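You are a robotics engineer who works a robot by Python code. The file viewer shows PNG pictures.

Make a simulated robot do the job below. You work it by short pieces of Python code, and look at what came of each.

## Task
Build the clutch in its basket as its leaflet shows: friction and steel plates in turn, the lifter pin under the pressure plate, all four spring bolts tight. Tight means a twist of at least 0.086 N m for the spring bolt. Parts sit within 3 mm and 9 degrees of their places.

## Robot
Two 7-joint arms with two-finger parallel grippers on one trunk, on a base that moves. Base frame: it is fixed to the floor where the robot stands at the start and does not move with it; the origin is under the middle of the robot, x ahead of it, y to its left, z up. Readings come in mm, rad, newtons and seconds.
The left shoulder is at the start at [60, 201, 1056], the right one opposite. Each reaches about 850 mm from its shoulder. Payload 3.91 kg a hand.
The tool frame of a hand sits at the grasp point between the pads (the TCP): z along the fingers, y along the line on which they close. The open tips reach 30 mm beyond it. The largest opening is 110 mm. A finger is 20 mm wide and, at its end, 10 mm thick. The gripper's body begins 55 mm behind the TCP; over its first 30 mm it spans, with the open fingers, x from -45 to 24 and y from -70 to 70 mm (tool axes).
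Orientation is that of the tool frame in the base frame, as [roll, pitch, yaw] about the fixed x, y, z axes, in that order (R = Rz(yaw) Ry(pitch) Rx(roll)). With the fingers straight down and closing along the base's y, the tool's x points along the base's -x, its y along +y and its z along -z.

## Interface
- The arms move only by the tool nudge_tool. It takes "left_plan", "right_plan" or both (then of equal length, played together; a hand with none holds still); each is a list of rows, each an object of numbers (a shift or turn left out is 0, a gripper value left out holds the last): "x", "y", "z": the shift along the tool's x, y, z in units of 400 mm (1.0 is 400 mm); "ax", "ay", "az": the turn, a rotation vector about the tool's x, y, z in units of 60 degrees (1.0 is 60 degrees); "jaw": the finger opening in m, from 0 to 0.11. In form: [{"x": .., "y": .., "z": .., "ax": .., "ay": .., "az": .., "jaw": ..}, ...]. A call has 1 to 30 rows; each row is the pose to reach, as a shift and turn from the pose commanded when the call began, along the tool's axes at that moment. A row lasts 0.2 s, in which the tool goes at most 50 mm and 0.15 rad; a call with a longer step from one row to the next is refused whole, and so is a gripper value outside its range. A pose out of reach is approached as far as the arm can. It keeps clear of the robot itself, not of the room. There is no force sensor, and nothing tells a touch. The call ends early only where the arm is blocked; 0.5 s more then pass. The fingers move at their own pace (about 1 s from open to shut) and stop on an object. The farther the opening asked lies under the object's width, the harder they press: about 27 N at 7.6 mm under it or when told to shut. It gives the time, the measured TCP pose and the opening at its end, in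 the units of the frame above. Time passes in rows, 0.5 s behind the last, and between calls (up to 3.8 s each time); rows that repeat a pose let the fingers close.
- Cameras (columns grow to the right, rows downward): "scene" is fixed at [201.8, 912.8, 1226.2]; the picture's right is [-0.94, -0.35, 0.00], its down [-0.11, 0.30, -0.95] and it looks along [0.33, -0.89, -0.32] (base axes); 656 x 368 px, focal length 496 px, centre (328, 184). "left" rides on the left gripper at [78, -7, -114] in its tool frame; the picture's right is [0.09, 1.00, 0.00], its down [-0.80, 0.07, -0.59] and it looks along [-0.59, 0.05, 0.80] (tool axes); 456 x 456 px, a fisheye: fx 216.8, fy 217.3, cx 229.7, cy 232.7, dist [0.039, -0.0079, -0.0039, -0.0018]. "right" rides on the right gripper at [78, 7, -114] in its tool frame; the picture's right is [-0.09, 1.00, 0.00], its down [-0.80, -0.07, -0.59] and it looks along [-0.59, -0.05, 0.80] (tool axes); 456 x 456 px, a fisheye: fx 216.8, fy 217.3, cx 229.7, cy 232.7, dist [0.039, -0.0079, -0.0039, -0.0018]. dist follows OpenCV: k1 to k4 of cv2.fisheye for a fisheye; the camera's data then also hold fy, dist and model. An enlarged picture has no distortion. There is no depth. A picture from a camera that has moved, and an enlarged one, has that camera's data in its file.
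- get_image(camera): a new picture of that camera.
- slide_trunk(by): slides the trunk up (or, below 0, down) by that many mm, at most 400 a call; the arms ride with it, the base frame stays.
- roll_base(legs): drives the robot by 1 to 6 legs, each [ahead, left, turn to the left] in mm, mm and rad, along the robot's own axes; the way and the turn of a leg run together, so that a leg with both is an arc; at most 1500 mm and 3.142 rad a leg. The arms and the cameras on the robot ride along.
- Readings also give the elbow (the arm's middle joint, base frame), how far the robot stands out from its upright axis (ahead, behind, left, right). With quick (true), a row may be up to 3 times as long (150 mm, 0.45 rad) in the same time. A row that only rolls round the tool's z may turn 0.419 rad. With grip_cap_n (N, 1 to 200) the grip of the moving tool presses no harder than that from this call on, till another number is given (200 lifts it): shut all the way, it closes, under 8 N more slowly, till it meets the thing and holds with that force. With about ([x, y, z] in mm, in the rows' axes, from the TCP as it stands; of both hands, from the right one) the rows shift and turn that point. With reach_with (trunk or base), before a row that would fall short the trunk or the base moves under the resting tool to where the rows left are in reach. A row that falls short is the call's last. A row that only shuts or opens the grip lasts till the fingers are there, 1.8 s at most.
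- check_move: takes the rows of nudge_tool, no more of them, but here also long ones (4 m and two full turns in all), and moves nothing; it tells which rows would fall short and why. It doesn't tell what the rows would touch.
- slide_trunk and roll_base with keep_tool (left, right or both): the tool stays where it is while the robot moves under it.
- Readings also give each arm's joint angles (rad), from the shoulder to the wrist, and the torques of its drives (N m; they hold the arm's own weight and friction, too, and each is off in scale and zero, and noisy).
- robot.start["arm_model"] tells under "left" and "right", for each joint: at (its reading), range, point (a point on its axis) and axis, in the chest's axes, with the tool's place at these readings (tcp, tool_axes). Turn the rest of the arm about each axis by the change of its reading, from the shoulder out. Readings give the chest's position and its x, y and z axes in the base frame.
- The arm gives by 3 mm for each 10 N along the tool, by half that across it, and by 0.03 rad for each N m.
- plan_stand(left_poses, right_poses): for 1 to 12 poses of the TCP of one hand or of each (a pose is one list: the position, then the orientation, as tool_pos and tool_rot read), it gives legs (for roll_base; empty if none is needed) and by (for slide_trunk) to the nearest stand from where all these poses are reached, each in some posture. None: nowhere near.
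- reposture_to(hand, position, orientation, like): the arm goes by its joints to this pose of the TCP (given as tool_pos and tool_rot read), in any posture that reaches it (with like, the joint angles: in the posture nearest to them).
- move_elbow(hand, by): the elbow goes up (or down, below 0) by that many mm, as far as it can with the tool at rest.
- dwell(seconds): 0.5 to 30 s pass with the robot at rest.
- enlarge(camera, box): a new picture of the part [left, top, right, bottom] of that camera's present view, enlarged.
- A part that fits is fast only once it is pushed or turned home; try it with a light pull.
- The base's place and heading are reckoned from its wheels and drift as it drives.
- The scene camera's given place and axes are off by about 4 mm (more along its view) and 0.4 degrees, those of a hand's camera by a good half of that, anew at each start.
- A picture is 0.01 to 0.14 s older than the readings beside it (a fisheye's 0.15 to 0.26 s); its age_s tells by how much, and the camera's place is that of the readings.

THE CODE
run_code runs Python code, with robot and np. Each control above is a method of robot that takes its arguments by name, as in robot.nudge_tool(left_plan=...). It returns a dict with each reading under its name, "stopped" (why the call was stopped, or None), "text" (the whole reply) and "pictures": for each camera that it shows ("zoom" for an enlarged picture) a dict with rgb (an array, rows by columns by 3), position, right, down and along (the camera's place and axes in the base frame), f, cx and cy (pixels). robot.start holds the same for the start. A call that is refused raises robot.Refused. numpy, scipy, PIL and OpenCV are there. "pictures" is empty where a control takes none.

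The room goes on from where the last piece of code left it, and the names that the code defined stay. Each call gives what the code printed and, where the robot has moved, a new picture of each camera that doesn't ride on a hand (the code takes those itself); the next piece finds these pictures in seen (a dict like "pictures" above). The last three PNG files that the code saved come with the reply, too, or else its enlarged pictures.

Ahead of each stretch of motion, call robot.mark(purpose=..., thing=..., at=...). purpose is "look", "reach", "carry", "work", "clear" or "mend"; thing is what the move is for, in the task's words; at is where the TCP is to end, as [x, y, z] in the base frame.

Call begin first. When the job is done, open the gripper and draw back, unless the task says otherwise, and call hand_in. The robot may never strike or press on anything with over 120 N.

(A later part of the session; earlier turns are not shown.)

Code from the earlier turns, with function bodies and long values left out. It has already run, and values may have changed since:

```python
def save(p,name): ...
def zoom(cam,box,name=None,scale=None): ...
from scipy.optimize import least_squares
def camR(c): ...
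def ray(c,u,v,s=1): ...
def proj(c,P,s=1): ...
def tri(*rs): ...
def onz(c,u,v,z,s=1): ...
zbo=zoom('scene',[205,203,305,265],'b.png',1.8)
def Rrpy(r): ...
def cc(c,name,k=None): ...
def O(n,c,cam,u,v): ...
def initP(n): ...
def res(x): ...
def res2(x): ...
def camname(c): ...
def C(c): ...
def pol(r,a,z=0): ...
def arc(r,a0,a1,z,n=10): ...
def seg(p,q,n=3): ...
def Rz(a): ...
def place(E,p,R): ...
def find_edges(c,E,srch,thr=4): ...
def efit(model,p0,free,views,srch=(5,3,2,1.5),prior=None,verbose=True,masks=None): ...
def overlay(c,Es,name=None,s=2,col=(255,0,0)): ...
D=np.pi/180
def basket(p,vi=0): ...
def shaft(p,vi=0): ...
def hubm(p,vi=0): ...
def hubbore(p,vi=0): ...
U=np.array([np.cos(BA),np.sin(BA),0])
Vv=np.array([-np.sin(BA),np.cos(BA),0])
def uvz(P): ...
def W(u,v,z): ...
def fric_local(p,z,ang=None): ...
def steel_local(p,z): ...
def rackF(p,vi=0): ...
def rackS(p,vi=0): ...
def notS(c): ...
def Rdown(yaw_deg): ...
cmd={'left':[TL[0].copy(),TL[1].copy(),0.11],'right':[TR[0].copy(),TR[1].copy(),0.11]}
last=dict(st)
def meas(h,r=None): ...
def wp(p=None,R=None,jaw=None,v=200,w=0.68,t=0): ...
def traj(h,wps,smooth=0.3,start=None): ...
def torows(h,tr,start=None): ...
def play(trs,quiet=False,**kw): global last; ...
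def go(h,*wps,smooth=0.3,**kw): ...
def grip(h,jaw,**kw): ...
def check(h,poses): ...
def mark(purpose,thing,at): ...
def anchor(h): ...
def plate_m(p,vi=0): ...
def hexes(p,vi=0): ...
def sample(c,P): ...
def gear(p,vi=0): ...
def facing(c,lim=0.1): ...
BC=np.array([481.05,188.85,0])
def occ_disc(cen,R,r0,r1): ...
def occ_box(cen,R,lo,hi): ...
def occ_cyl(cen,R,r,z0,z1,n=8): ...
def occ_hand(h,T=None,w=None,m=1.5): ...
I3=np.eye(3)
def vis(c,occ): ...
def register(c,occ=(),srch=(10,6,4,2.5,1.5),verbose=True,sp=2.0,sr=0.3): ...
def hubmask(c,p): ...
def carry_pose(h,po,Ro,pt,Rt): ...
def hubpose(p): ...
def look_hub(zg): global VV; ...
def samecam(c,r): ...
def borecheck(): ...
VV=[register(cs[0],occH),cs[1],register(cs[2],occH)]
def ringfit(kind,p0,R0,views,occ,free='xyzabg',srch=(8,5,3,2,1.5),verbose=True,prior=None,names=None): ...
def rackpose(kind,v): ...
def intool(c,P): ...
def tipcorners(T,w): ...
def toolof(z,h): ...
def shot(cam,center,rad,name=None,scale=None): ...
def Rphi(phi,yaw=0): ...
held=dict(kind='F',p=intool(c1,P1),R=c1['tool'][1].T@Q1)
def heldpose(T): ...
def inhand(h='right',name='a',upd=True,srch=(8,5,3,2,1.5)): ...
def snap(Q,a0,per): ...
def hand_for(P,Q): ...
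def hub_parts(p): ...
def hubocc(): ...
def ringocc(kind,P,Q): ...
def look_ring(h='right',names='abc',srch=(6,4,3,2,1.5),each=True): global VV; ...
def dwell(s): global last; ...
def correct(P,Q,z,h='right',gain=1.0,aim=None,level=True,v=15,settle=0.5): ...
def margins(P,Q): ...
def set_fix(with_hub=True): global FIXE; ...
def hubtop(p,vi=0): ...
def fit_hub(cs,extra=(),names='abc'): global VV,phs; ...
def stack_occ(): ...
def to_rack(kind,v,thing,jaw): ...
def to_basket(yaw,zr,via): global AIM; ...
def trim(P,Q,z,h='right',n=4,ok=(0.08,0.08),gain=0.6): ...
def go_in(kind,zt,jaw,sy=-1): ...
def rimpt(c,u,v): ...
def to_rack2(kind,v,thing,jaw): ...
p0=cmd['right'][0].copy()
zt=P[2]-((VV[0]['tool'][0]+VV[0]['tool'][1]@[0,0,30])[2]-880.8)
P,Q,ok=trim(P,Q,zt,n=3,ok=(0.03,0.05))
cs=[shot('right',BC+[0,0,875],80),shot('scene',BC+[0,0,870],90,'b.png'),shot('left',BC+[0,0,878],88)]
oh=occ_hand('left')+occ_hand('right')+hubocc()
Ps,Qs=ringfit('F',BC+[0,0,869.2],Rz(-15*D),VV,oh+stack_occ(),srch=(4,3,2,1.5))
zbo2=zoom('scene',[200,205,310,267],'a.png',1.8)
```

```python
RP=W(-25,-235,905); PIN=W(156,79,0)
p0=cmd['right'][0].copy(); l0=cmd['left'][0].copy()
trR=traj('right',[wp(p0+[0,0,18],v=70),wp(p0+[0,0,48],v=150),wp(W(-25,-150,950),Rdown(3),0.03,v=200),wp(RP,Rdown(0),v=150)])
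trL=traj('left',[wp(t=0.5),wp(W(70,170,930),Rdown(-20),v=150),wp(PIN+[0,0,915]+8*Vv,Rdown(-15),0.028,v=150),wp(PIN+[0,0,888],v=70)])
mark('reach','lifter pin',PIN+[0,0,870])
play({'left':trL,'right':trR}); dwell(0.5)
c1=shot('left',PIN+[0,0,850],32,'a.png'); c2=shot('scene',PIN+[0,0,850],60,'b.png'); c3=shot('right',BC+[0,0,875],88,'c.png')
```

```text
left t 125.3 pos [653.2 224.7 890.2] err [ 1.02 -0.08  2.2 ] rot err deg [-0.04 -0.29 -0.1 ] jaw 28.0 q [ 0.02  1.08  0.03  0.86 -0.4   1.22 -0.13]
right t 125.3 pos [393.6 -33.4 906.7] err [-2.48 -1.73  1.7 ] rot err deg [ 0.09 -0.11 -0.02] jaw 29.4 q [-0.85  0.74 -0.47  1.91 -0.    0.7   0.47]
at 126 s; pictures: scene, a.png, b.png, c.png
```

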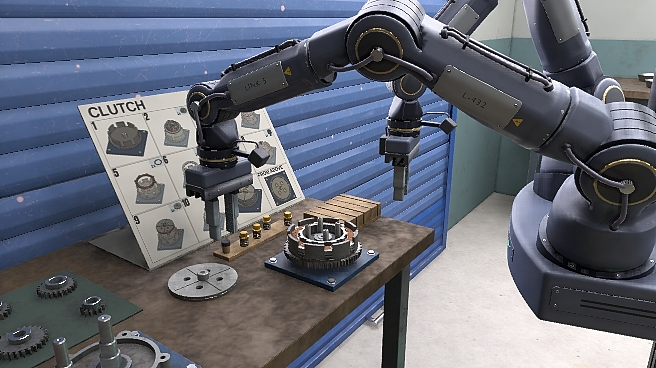

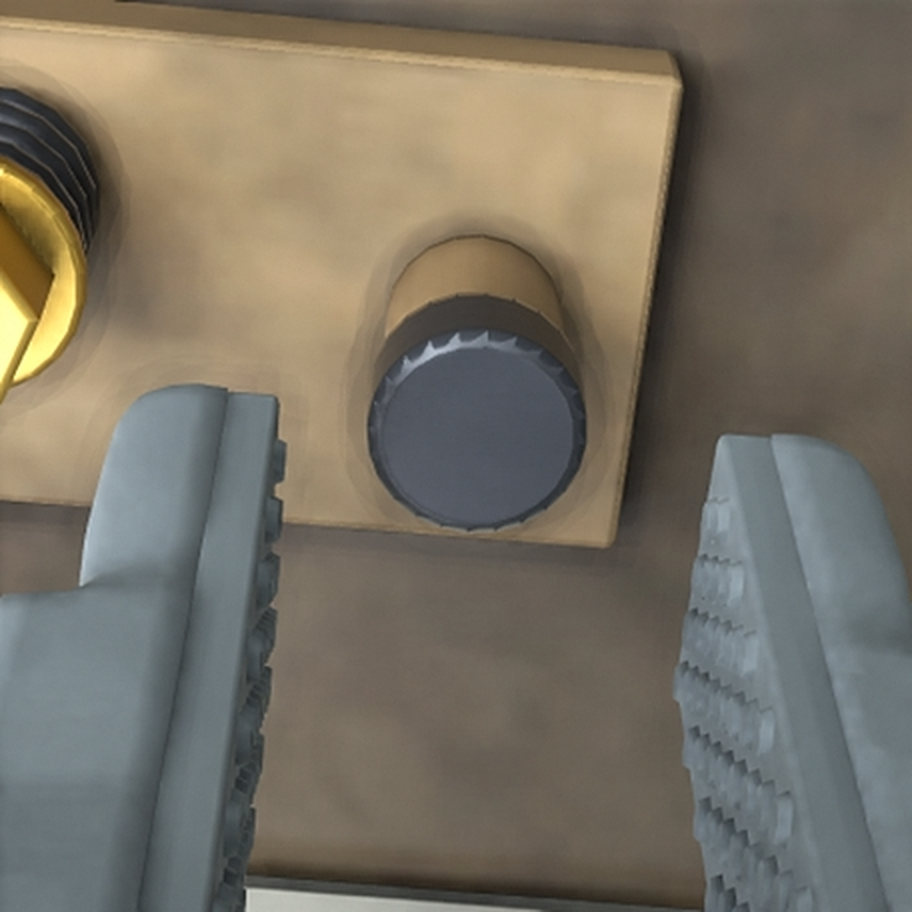

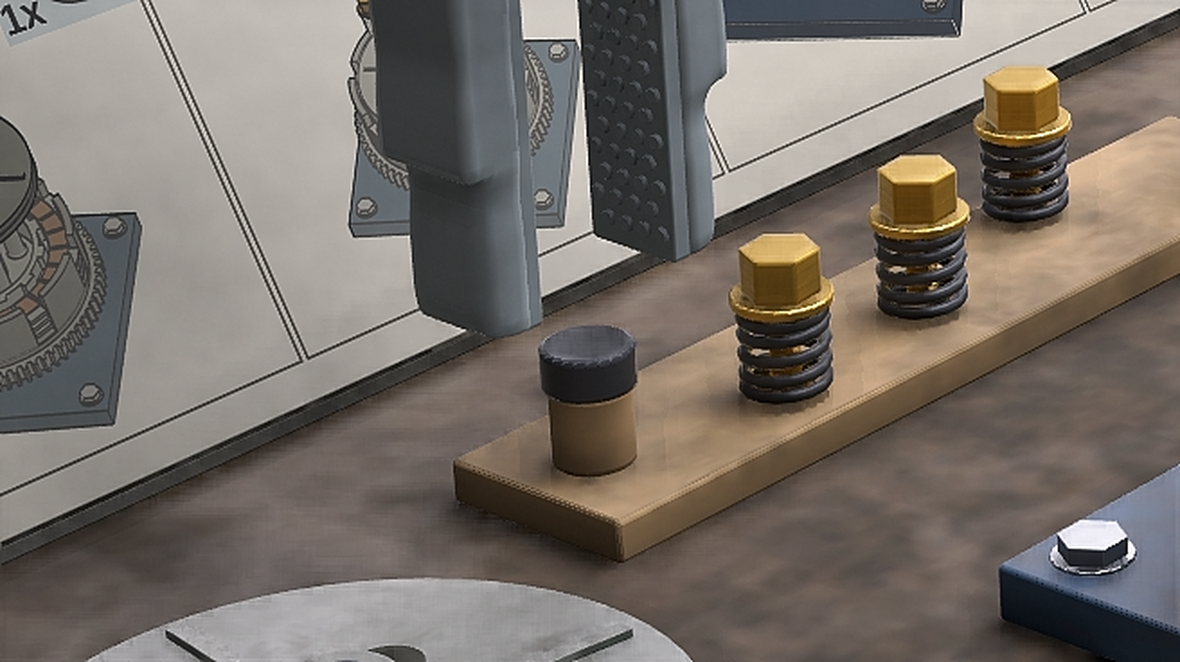

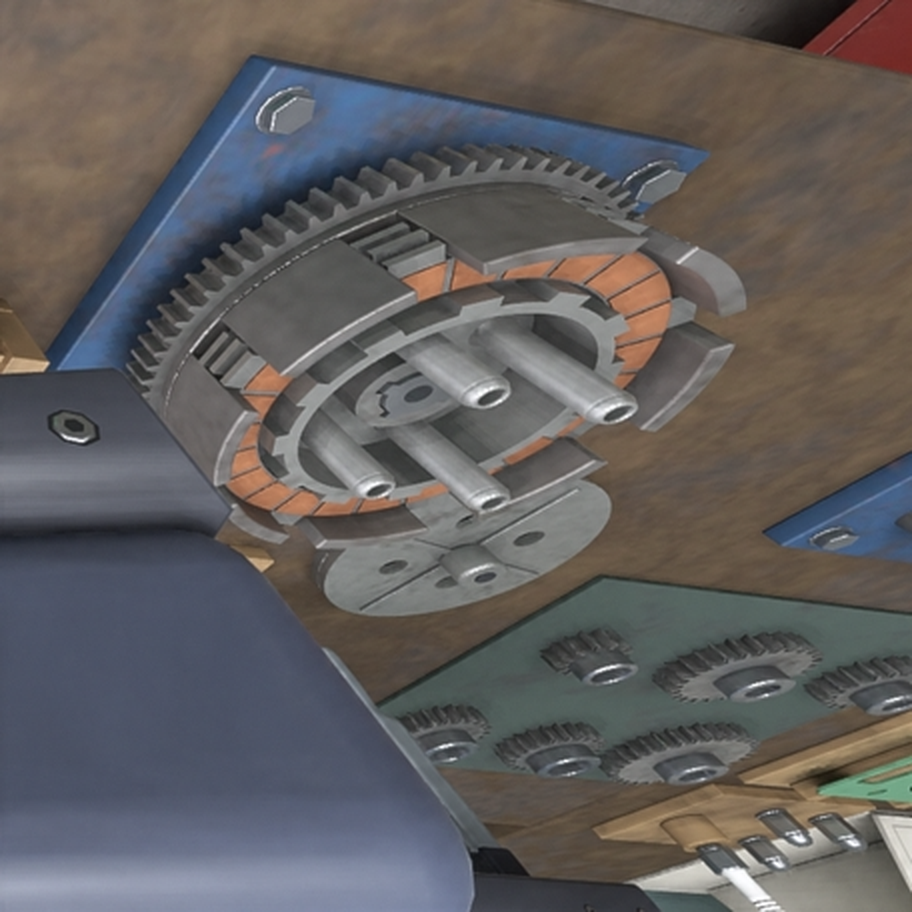

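```python
def shiftcam(c,t):
    d=dict(c); d['position']=c['position']+t; d['tool']=(c['tool'][0]+t,c['tool'][1]); return d
def rel_solve(ch,uvh,cs_,uvs,fing,w):
    def r(x):
        t=x[:3];P=x[3:]; c=shiftcam(ch,t)
        o=[(proj(c,P,2)[0]-uvh)/2,(proj(cs_,P,1.8)[0]-uvs)/2,t/1.5]
        for (sx,sy),uv in fing: o.append((proj(cs_,c['tool'][0]+c['tool'][1]@[sx*9.5,sy*(w/2+.7),30],1.8)[0]-uv)/2.5)
        return np.concatenate(o)
    s=least_squares(r,np.r_[0,0,0,tri(ray(ch,*uvh,2),ray(cs_,*uvs,1.8))[0]]); c=shiftcam(ch,s.x[:3])
    print('shift',s.x[:3],'pt',uvz(s.x[3:]),'in tool',intool(c,s.x[3:]),'res',s.fun); return s.x[3:],c
Pp,cc1=rel_solve(c1,(477,435),c2,(587,346),[((-1,-1),(594,232)),((1,-1),(672,261))],28.0)
print(proj(c1,tipcorners(c1['tool'],28),2))
print('radius',np.linalg.norm(onz(cc1,368,428,Pp[2]-.7,2)-onz(cc1,587,434,Pp[2]-.7,2))/2)
for h in (7,8,9,10,22,23,24): print(h,proj(c2,Pp-[0,0,h]+np.array([-0.5,0.866,0])*7.7,1.8))
print(uvz(cc1['tool'][0]),uvz(cmd['left'][0]))
```

```text
shift [ 1.11  1.06 -0.72] pt [154.41  81.56 848.3 ] in tool [ 2.16 -0.8  42.41] res [-0.12 -0.21 -0.53 -0.2   0.74  0.71 -0.48  0.21  0.37  0.72 -0.28]
[[719.23 435.58]
 [280.56 398.21]
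 [676.74 678.99]
 [267.45 646.23]]
radius 7.949535127454452
7 [[587.52 403.7 ]]
8 [[587.93 409.17]]
9 [[588.33 414.65]]
10 [[588.73 420.12]]
22 [[593.55 485.44]]
23 [[593.95 490.86]]
24 [[594.35 496.27]]
[156.43  82.21 890.72] [156.  79. 888.]
at 126 s; pictures: none, as the robot has not moved
```

```python
d=intool(cc1,Pp)-[0,0,24.2]; d[:2]*=0.8
p0=cmd['left'][0].copy(); dw=cmd['left'][1]@d
go('left',wp(p0+[dw[0],dw[1],-8],v=50),wp(p0+dw,v=45,jaw=0.022))
grip('left',0.006)
c1=shot('left',Pp,25,'a.png'); c2=shot('scene',Pp,60,'b.png')
```

```text
left t 127.1 pos [650.3 225.8 872.2] err [-0.05  1.19  2.41] rot err deg [-0.13 -0.14 -0.1 ] jaw 22.0 q [ 0.04  1.1   0.02  0.88 -0.4   1.18 -0.13]
left t 127.9 pos [650.4 226.  872. ] err [0.05 1.39 2.21] rot err deg [-0.15 -0.2  -0.1 ] jaw 14.8 q [ 0.04  1.1   0.02  0.88 -0.4   1.18 -0.13]
at 128 s; pictures: scene, a.png, b.png
```

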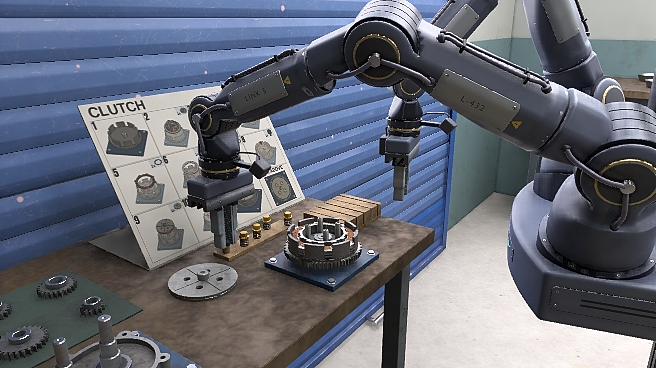

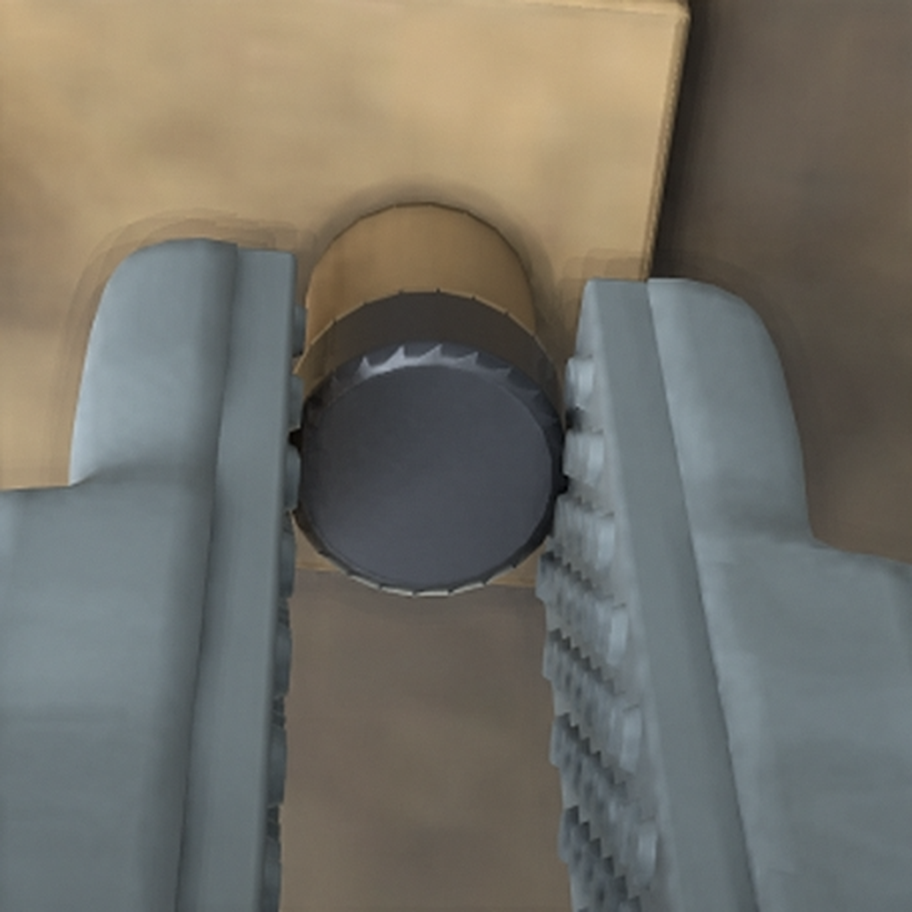

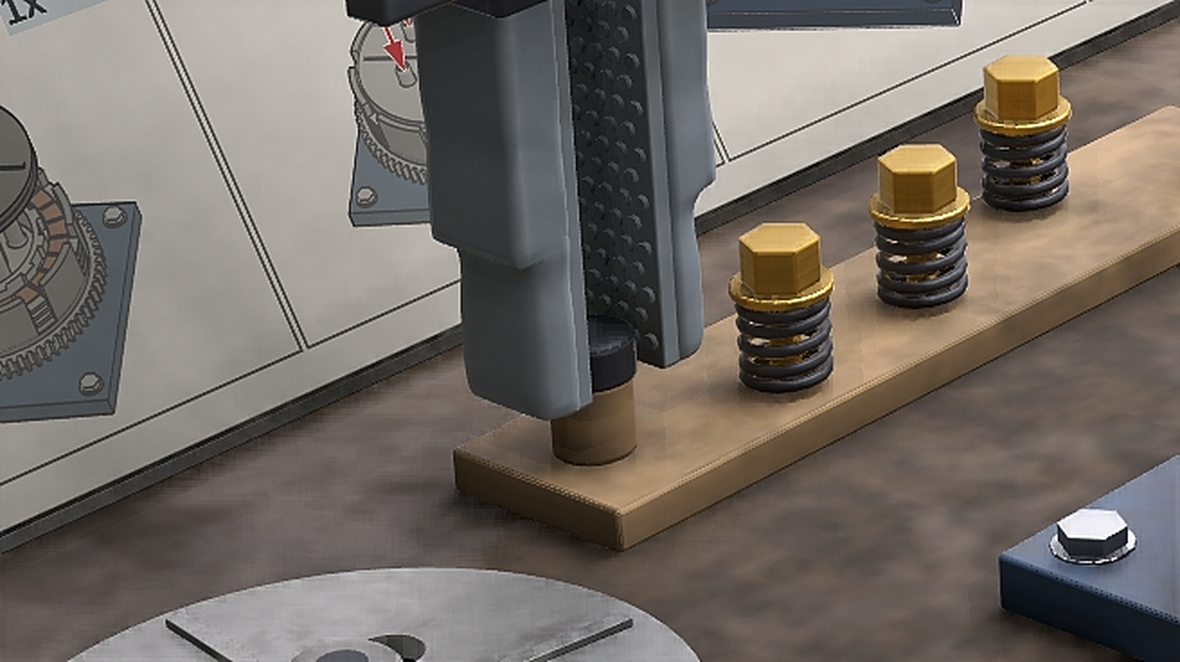

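```python
mark('carry','lifter pin',W(0,0,899))
p0=cmd['left'][0].copy()
go('left',wp(p0+[0,0,24],v=60),wp(p0+[0,0,70]-15*U,v=160),wp(W(15,5,955),Rdown(-14),v=180),wp(W(0,-1,945),v=100),wp(W(0,-1,922),v=70)); dwell(0.5)
c1=shot('left',BC+[0,0,878],78); c1z=shot('left',BC+[0,0,884],25,'a.png'); c2=shot('scene',BC+[0,0,885],60,'b.png'); c3=shot('right',BC+[0,0,878],88); c3z=shot('right',BC+[0,0,885],30,'c.png')
```

```text
left t 130.8 pos [479.5 190.7 923. ] err [-1.29  2.82  1.  ] rot err deg [-0.27  0.01 -0.19] jaw 14.8 q [-0.07  0.6   0.02  1.72 -0.46  0.9   0.15]
at 131 s; pictures: scene, a.png, b.png, c.png
```

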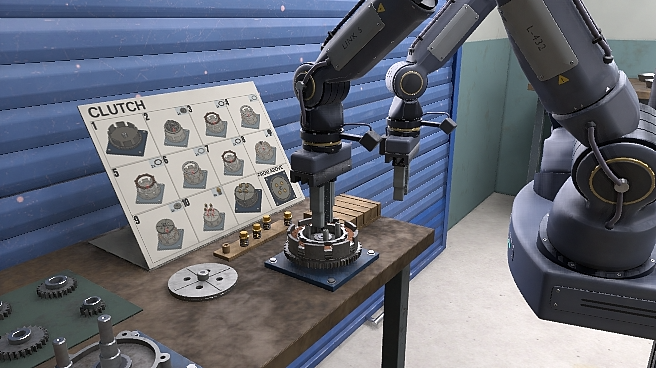

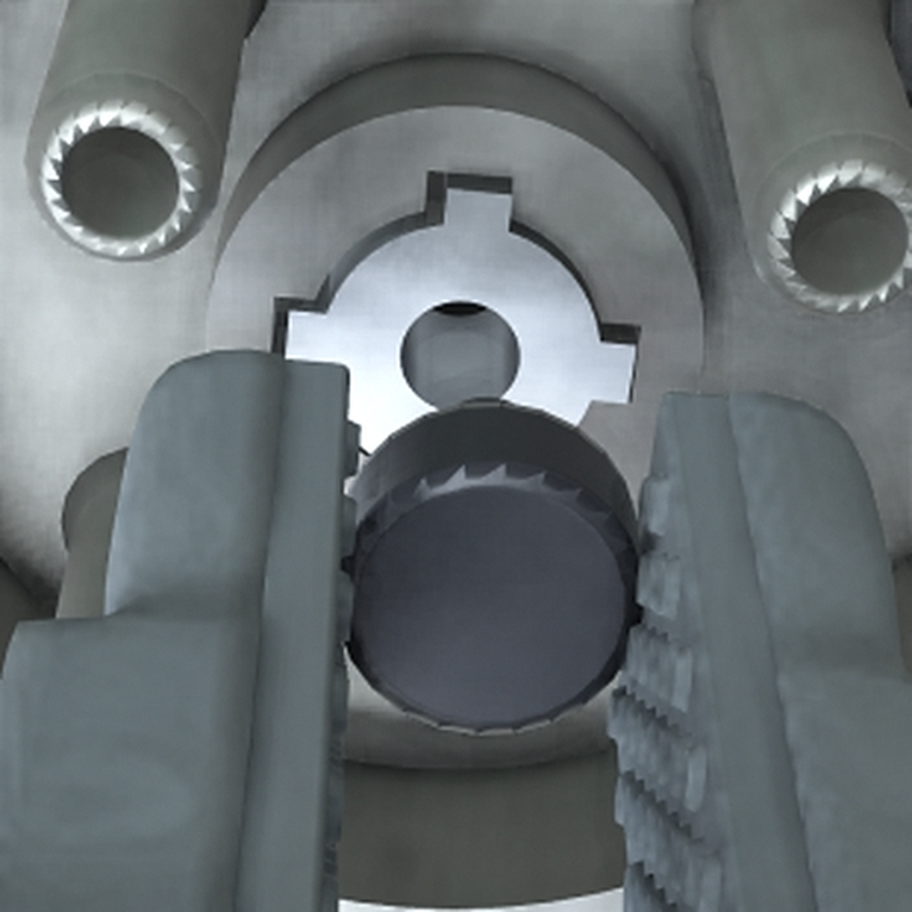

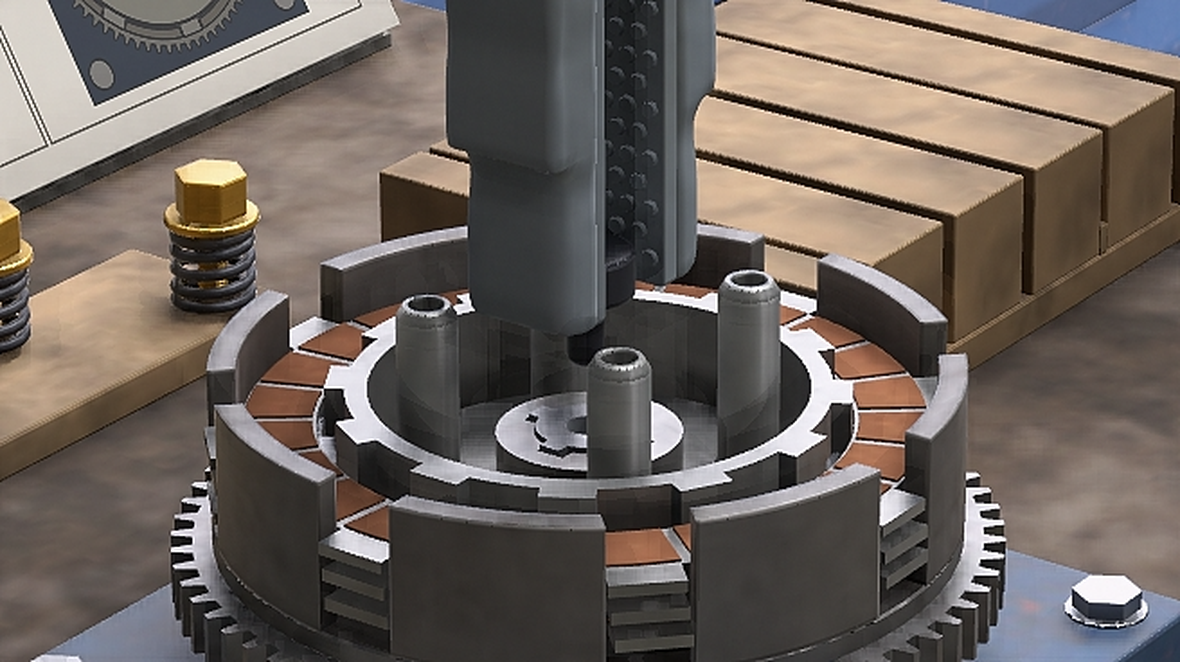

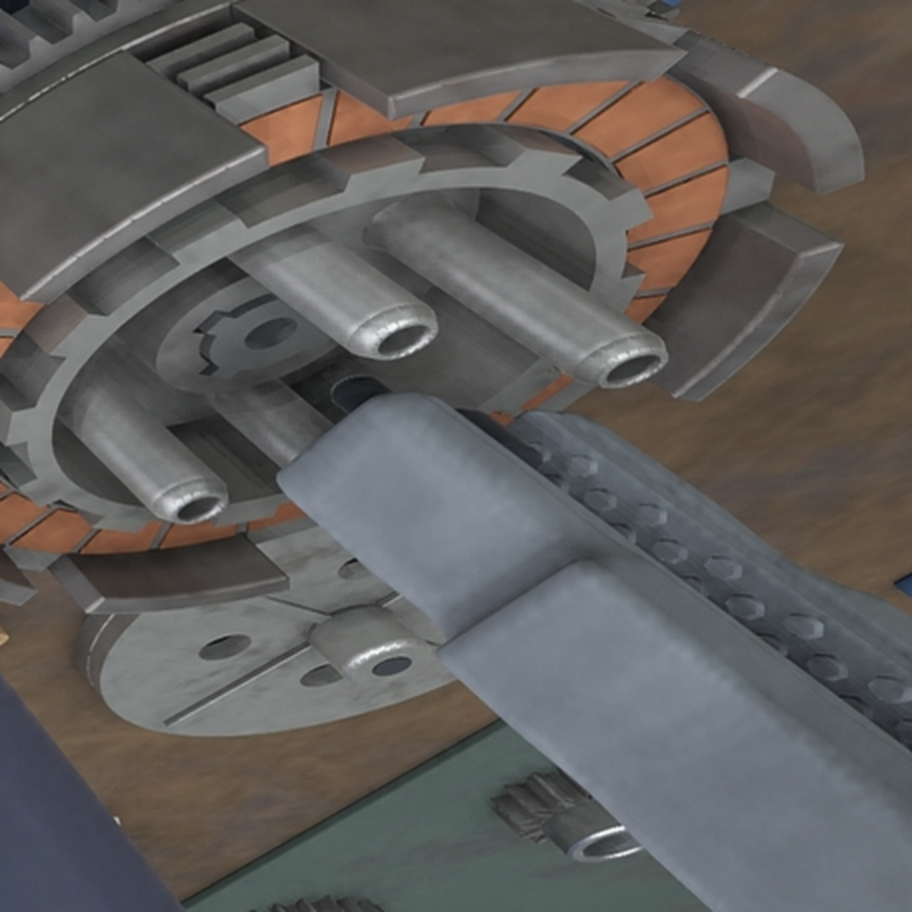

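```python
def sil(c,P,ax,r,h0,h1,n=6,sides=(1,-1)):
    d=P-c['position']; s=np.cross(d,ax); s/=np.linalg.norm(s)
    return np.concatenate([seg(P+ax*h0+sg*r*s,P+ax*h1+sg*r*s,n) for sg in sides])
def regall(cs,extra=()):
    oh=list(extra)+hubocc()+[occ_disc(BC+[0,0,z],I3,56,60.5) for z in np.arange(866,879,2)]
    for c in cs:
        if 'tool' in c: oh+=occ_hand(c['cam'],c['tool'])
    return [c if c['cam']=='scene' else register(c,oh,verbose=False) for c in cs]
def samecam(c,r):
    d=dict(c); d.update({k:r[k] for k in('position','right','down','along','tool')}); return d
def look_pin(cs=None):
    if cs is None: cs=[shot('left',BC+[0,0,878],78),shot('left',BC+[0,0,880],22),shot('scene',BC+[0,0,880],60),shot('right',BC+[0,0,878],88),shot('right',BC+[0,0,878],25)]
    T=cs[0]['tool']; rl,rr=regall([cs[0],cs[3]],[occ_cyl(T[0]+T[1]@[0,0,24],T[1],8.5,0,8,3)])
    V=[samecam(cs[1],rl),cs[2],samecam(cs[4],rr)]; T=rl['tool']
    P0=T[0]+T[1]@PINT
    def model(p,vi):
        P=np.array([p['x'],p['y'],p['z']]); ax=-np.array([p['tx']*D,p['ty']*D,1.]); c=V[vi]
        if vi==0: return np.concatenate([arc(7.95,-60*D-15*D,60*D-15*D,-0.7,14)+P,arc(7.95,130*D-15*D,230*D-15*D,0,14)+P+ax*6.9])
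        return np.concatenate([sil(c,P,ax,p['r'],8,p['L']-1.2,12),sil(c,P,ax,7.95,1,6.3,5)])
    oc=occ_hand('left',T,m=0.6)+hubocc()
    ms=[lambda uv,P:np.ones(len(P),bool),vis(V[1],oc+[occ_cyl(P0,I3,8.1,-7,-6.5,2)][:0]),vis(V[2],oc)]
    p=efit(model,dict(x=P0[0],y=P0[1],z=P0[2],tx=0,ty=0,r=3.0,L=19),['x','y','z'],V,srch=(8,5,3,2),masks=ms)
    for vi,n in enumerate('abc'):
        E=model(p,vi); P=np.array([p['x'],p['y'],p['z']])
        overlay(V[vi],[E[ms[vi](0,E[:,0])],np.concatenate([arc(3,0,2*np.pi,-19,16)+P,arc(3.55,0,2*np.pi,868.5,16)+BC])],n+'.png',1.8 if vi==1 else 2)
    P=np.array([p['x'],p['y'],p['z']]); print('pin',P-BC,'in tool',(P-T[0])@T[1],'tool',T[0],'cmd',cmd['left'][0],'tilt',-T[1][:2,2]/D); return P
PINT=np.array([0.4,0,24.2])
Pn=look_pin([c1,c1z,c2,c3,c3z])
```

```text
{'x': 480.58, 'y': 190.04, 'z': 899.0} n 37 med 0.55
pin [ -0.47   1.19 899.  ] in tool [-0.63 -0.11 24.43] tool [479.74 190.3  923.42] cmd [480.79 187.88 922.  ] tilt [-0.6  -0.01]
at 131 s; pictures: a.png, b.png, c.png
```

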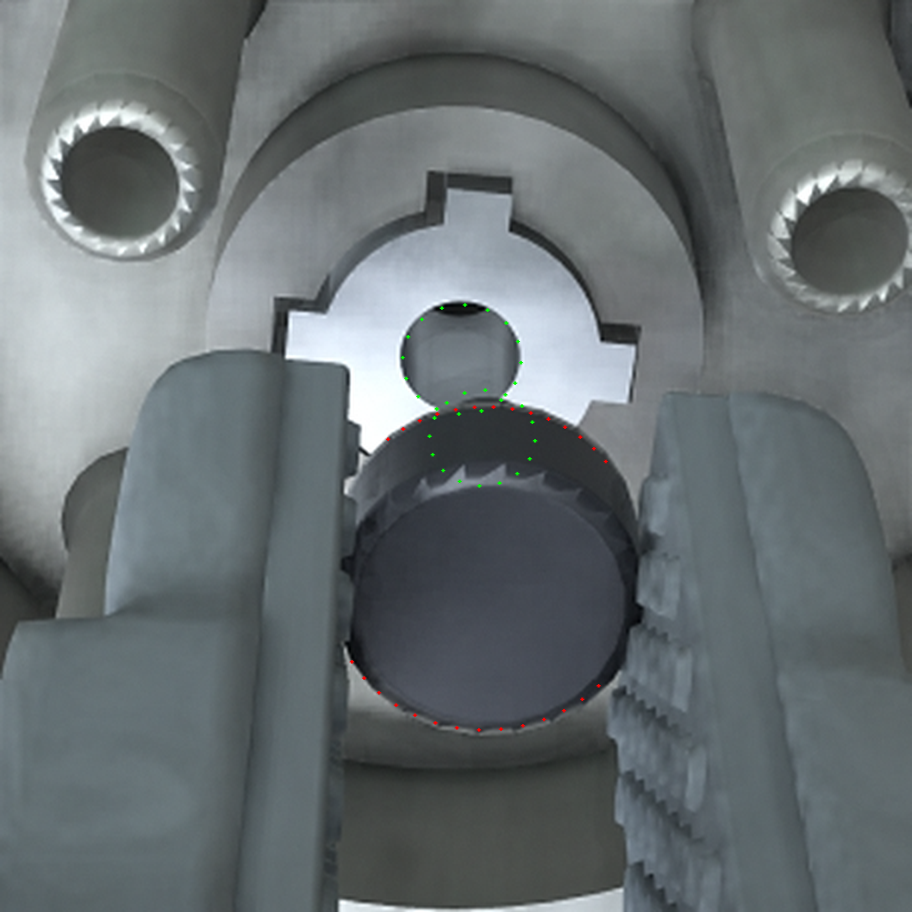

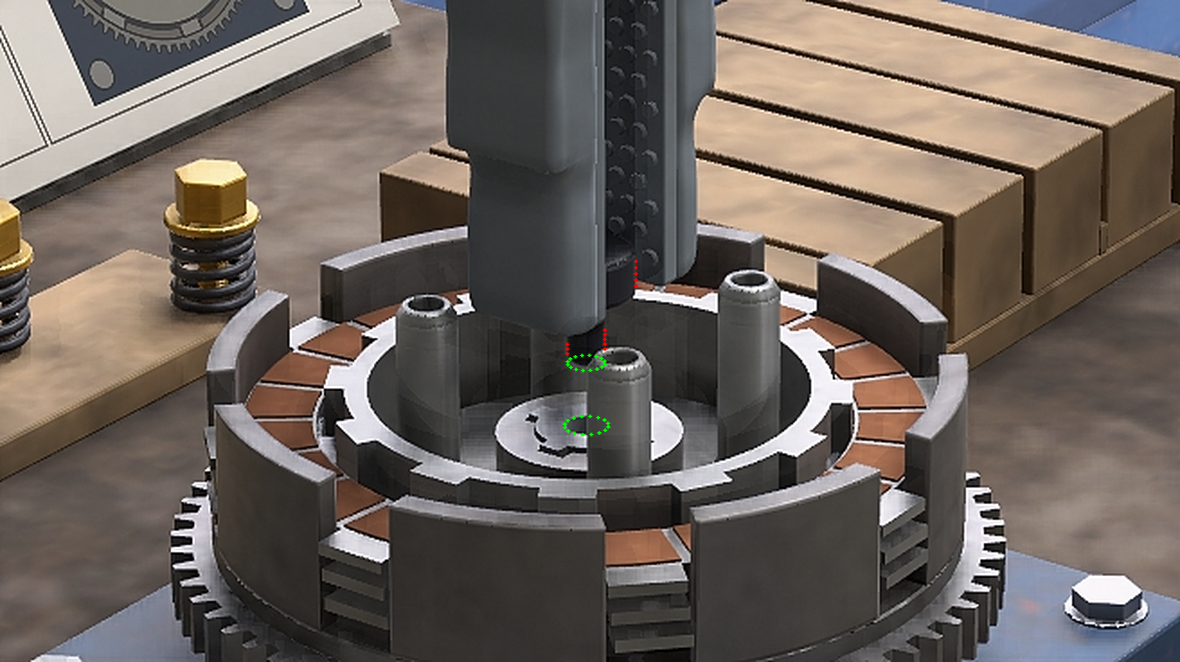

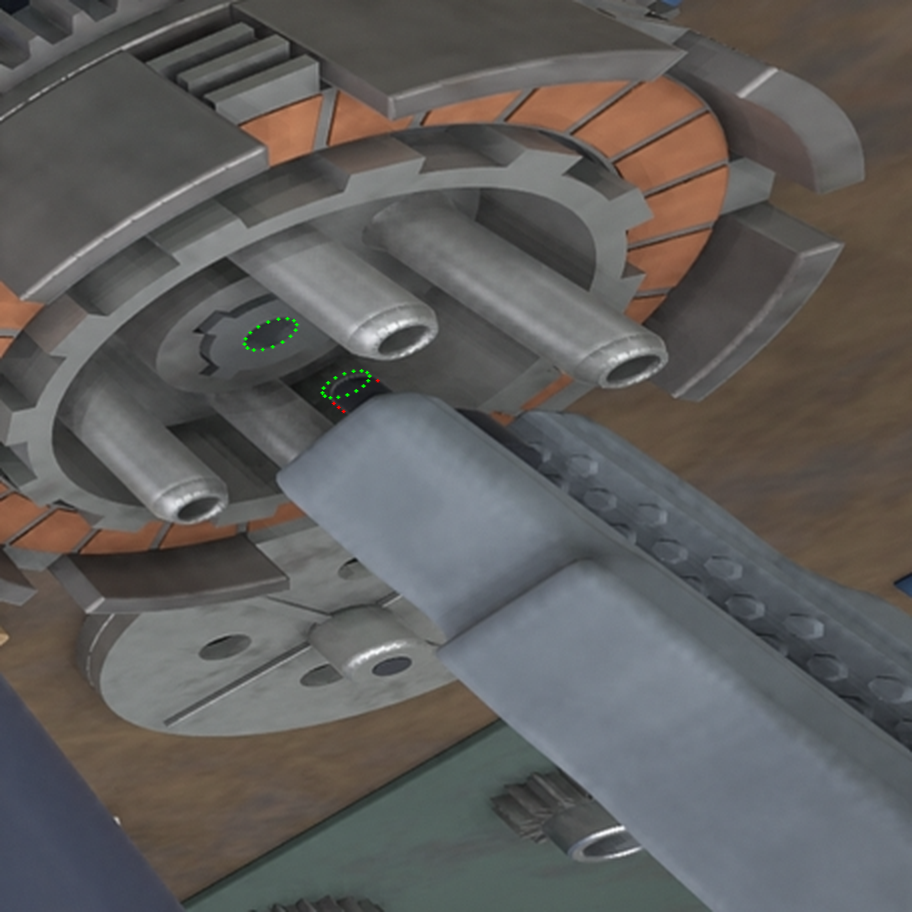

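```python
PINT=np.array([-0.6,-0.1,24.4])
go('left',wp(cmd['left'][0]+[0.4,-1.0,-9.6],v=30)); dwell(0.5)
Pn=look_pin()
```

```text
left t 132.3 pos [480.9 188.5 913.9] err [-0.29  1.62  1.5 ] rot err deg [-0.27  0.01 -0.19] jaw 14.8 q [-0.07  0.62  0.01  1.73 -0.47  0.87  0.15]
{'x': 481.14, 'y': 189.64, 'z': 890.43} n 33 med 0.37
pin [  0.09   0.79 890.43] in tool [-0.17 -0.01 23.44] tool [480.73 189.7  913.87] cmd [481.19 186.88 912.4 ] tilt [-0.6   0.01]
at 133 s; pictures: scene, a.png, b.png, c.png
```

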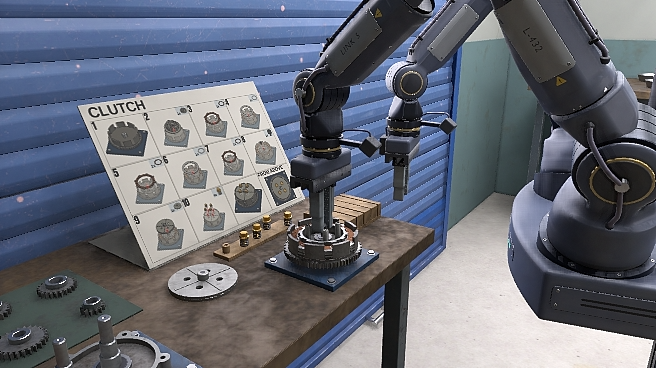

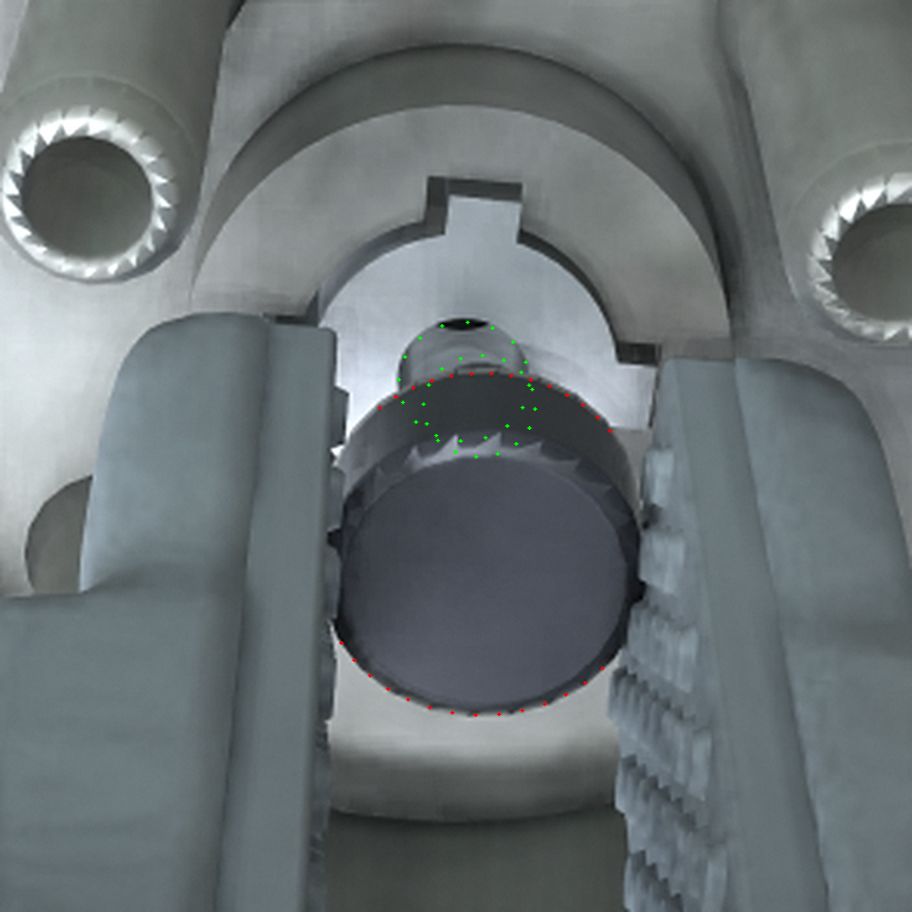

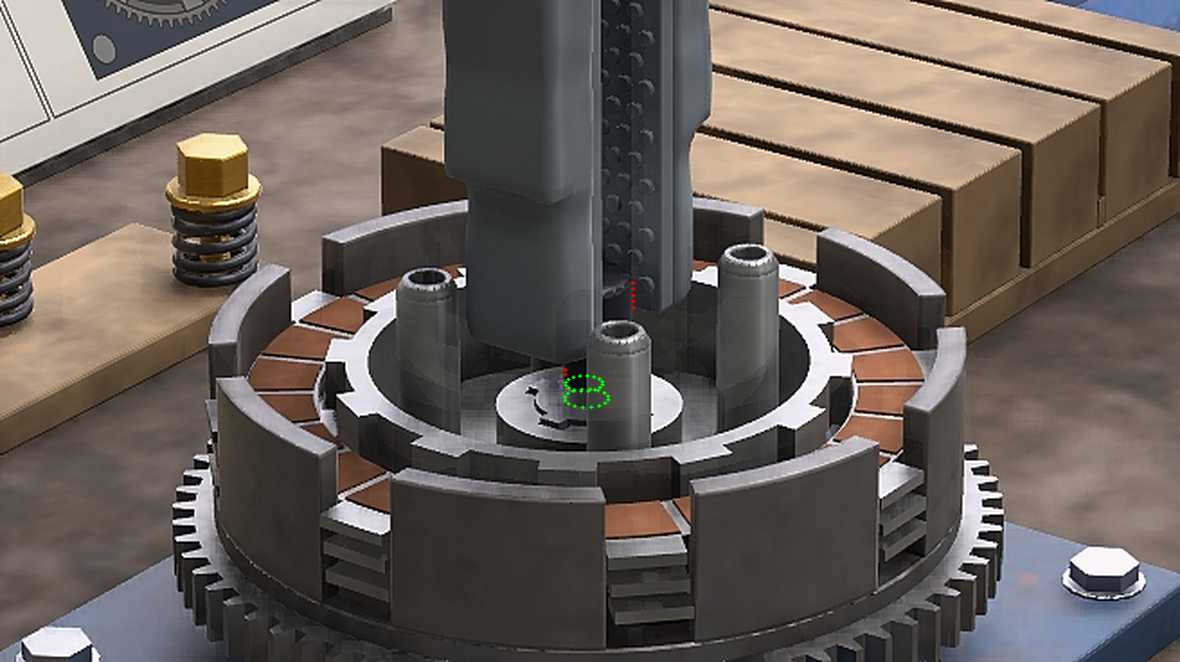

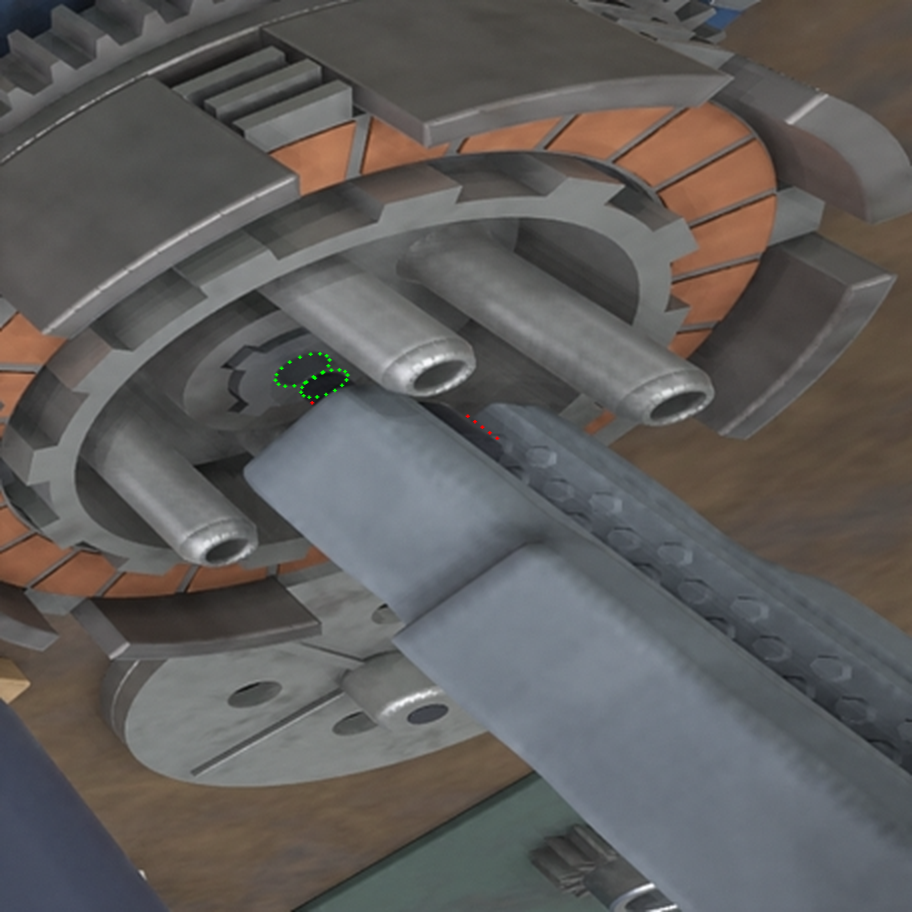

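```python
p0=cmd['left'][0].copy()
go('left',wp(p0+[-0.1,-0.7,-1.2],v=8),wp(p0+[-0.1,-0.7,-7],v=15)); dwell(0.5)
Pn=look_pin(); print(last['left_joint torques'])
```

```text
left t 134.1 pos [480.3 187.9 906.7] err [-0.79  1.72  1.3 ] rot err deg [-0.14  0.04 -0.07] jaw 14.8 q [-0.07  0.64  0.01  1.73 -0.47  0.86  0.16]
{'x': 480.59, 'y': 188.35, 'z': 883.92} n 31 med 0.3
pin [ -0.46  -0.5  883.92] in tool [ 0.17  0.06 22.69] tool [480.51 188.19 906.61] cmd [481.09 186.18 905.4 ] tilt [-0.57 -0.18]
[-8.02, -8.66, 3.84, -4.06, 0.28, -0.47, -0.09]
at 135 s; pictures: scene, a.png, b.png, c.png
```

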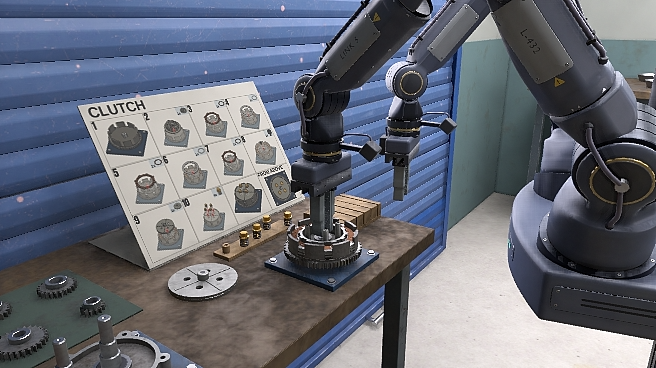

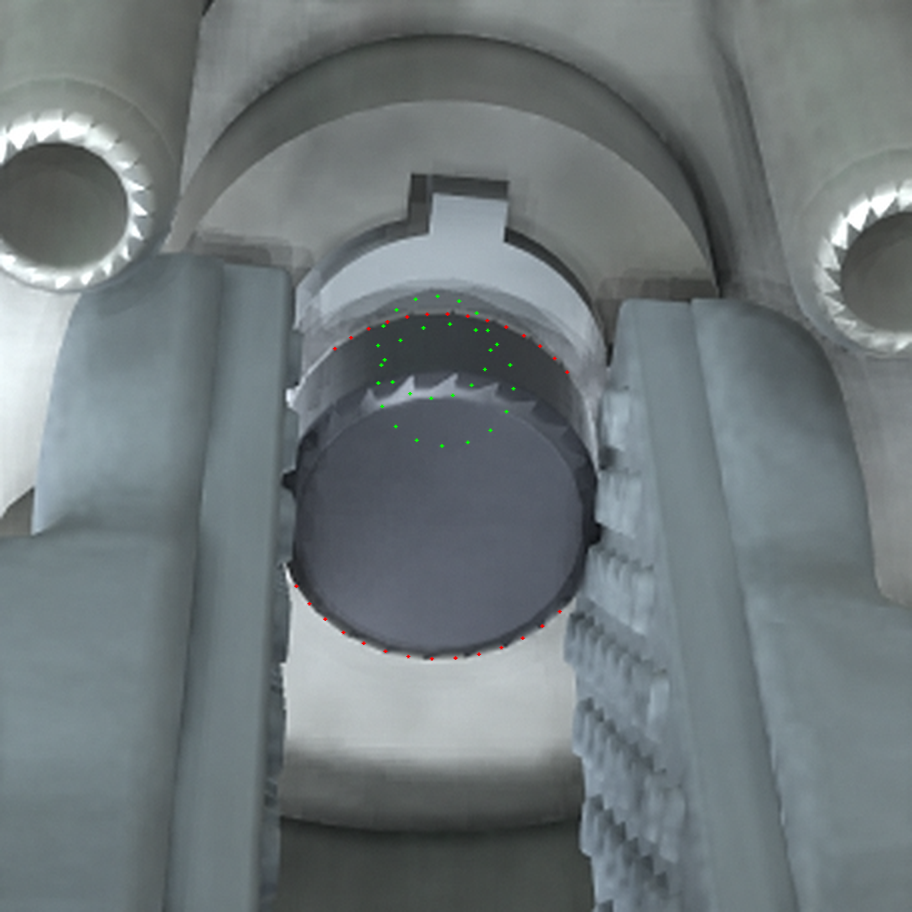

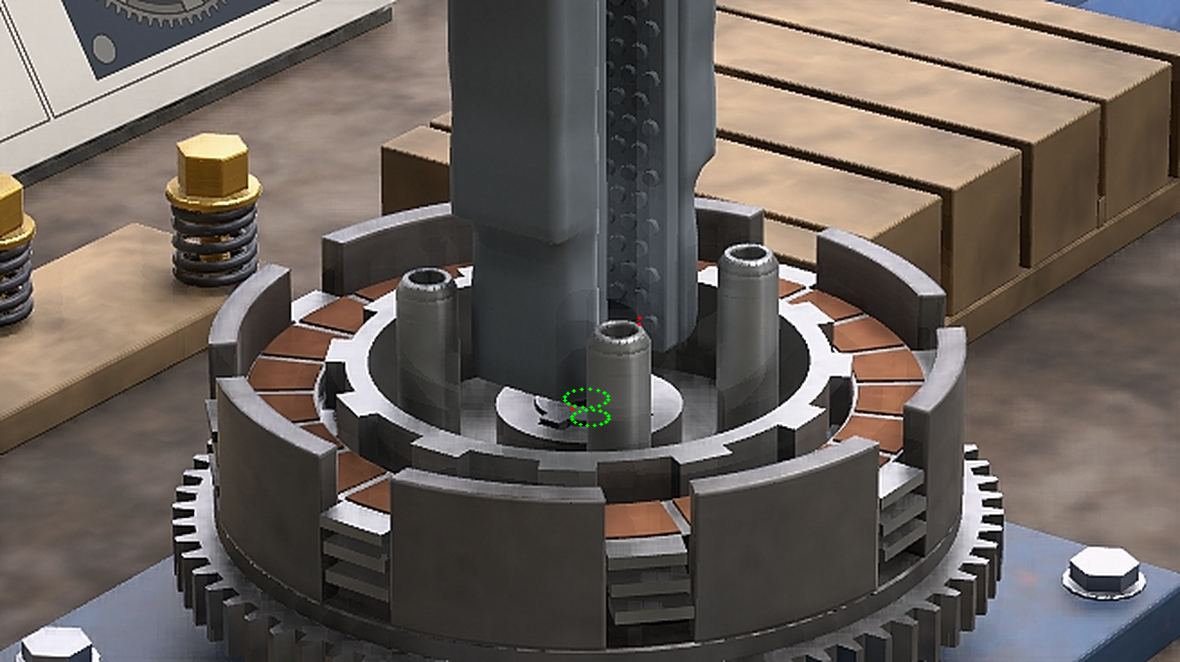

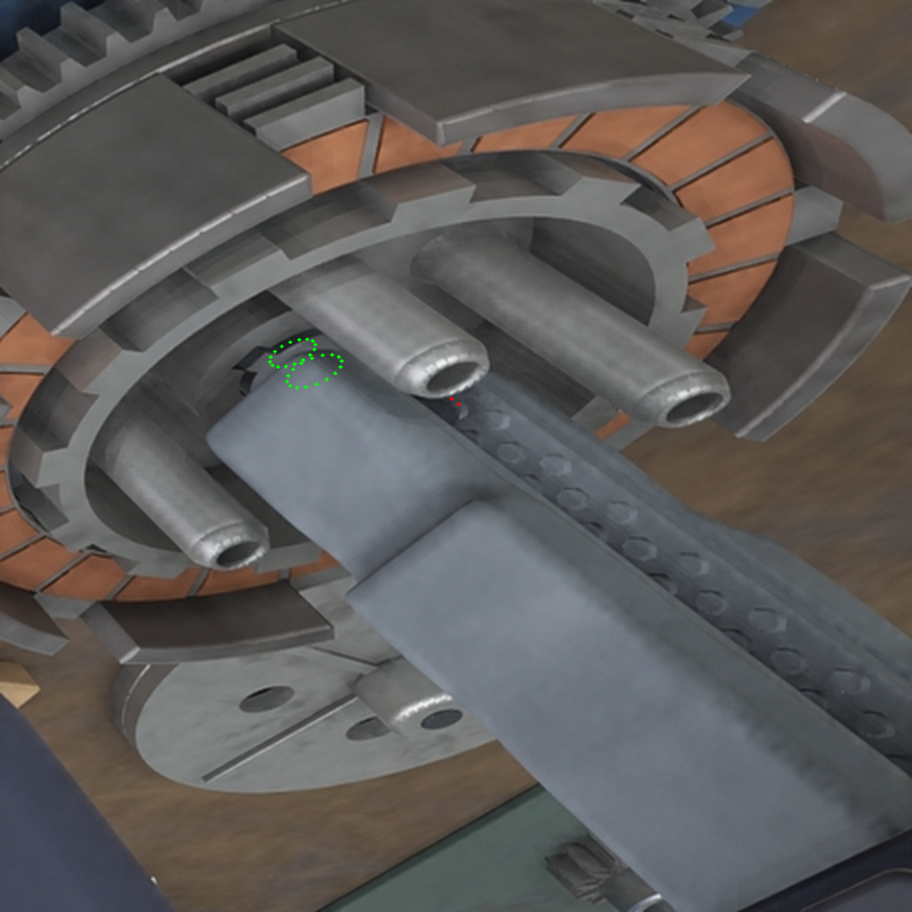

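```python
p0=cmd['left'][0].copy()
go('left',wp(p0+[0.2,0.35,-8.3],v=15)); dwell(0.5)
Pn=look_pin(); print(last['left_joint torques'])
```

```text
left t 135.8 pos [479.8 187.2 899.3] err [-1.49  0.67  2.2 ] rot err deg [-0.14  0.04 -0.19] jaw 14.8 q [-0.07  0.65  0.01  1.73 -0.48  0.84  0.16]
{'x': 480.9, 'y': 188.47, 'z': 877.15} n 28 med 0.21
pin [ -0.15  -0.38 877.15] in tool [ 0.13  0.04 22.75] tool [480.81 188.36 899.9 ] cmd [481.29 186.53 897.1 ] tilt [-0.51 -0.09]
[-6.95, -8.11, 3.38, -3.47, 0.16, -0.64, -0.1]
at 136 s; pictures: scene, a.png, b.png, c.png
```

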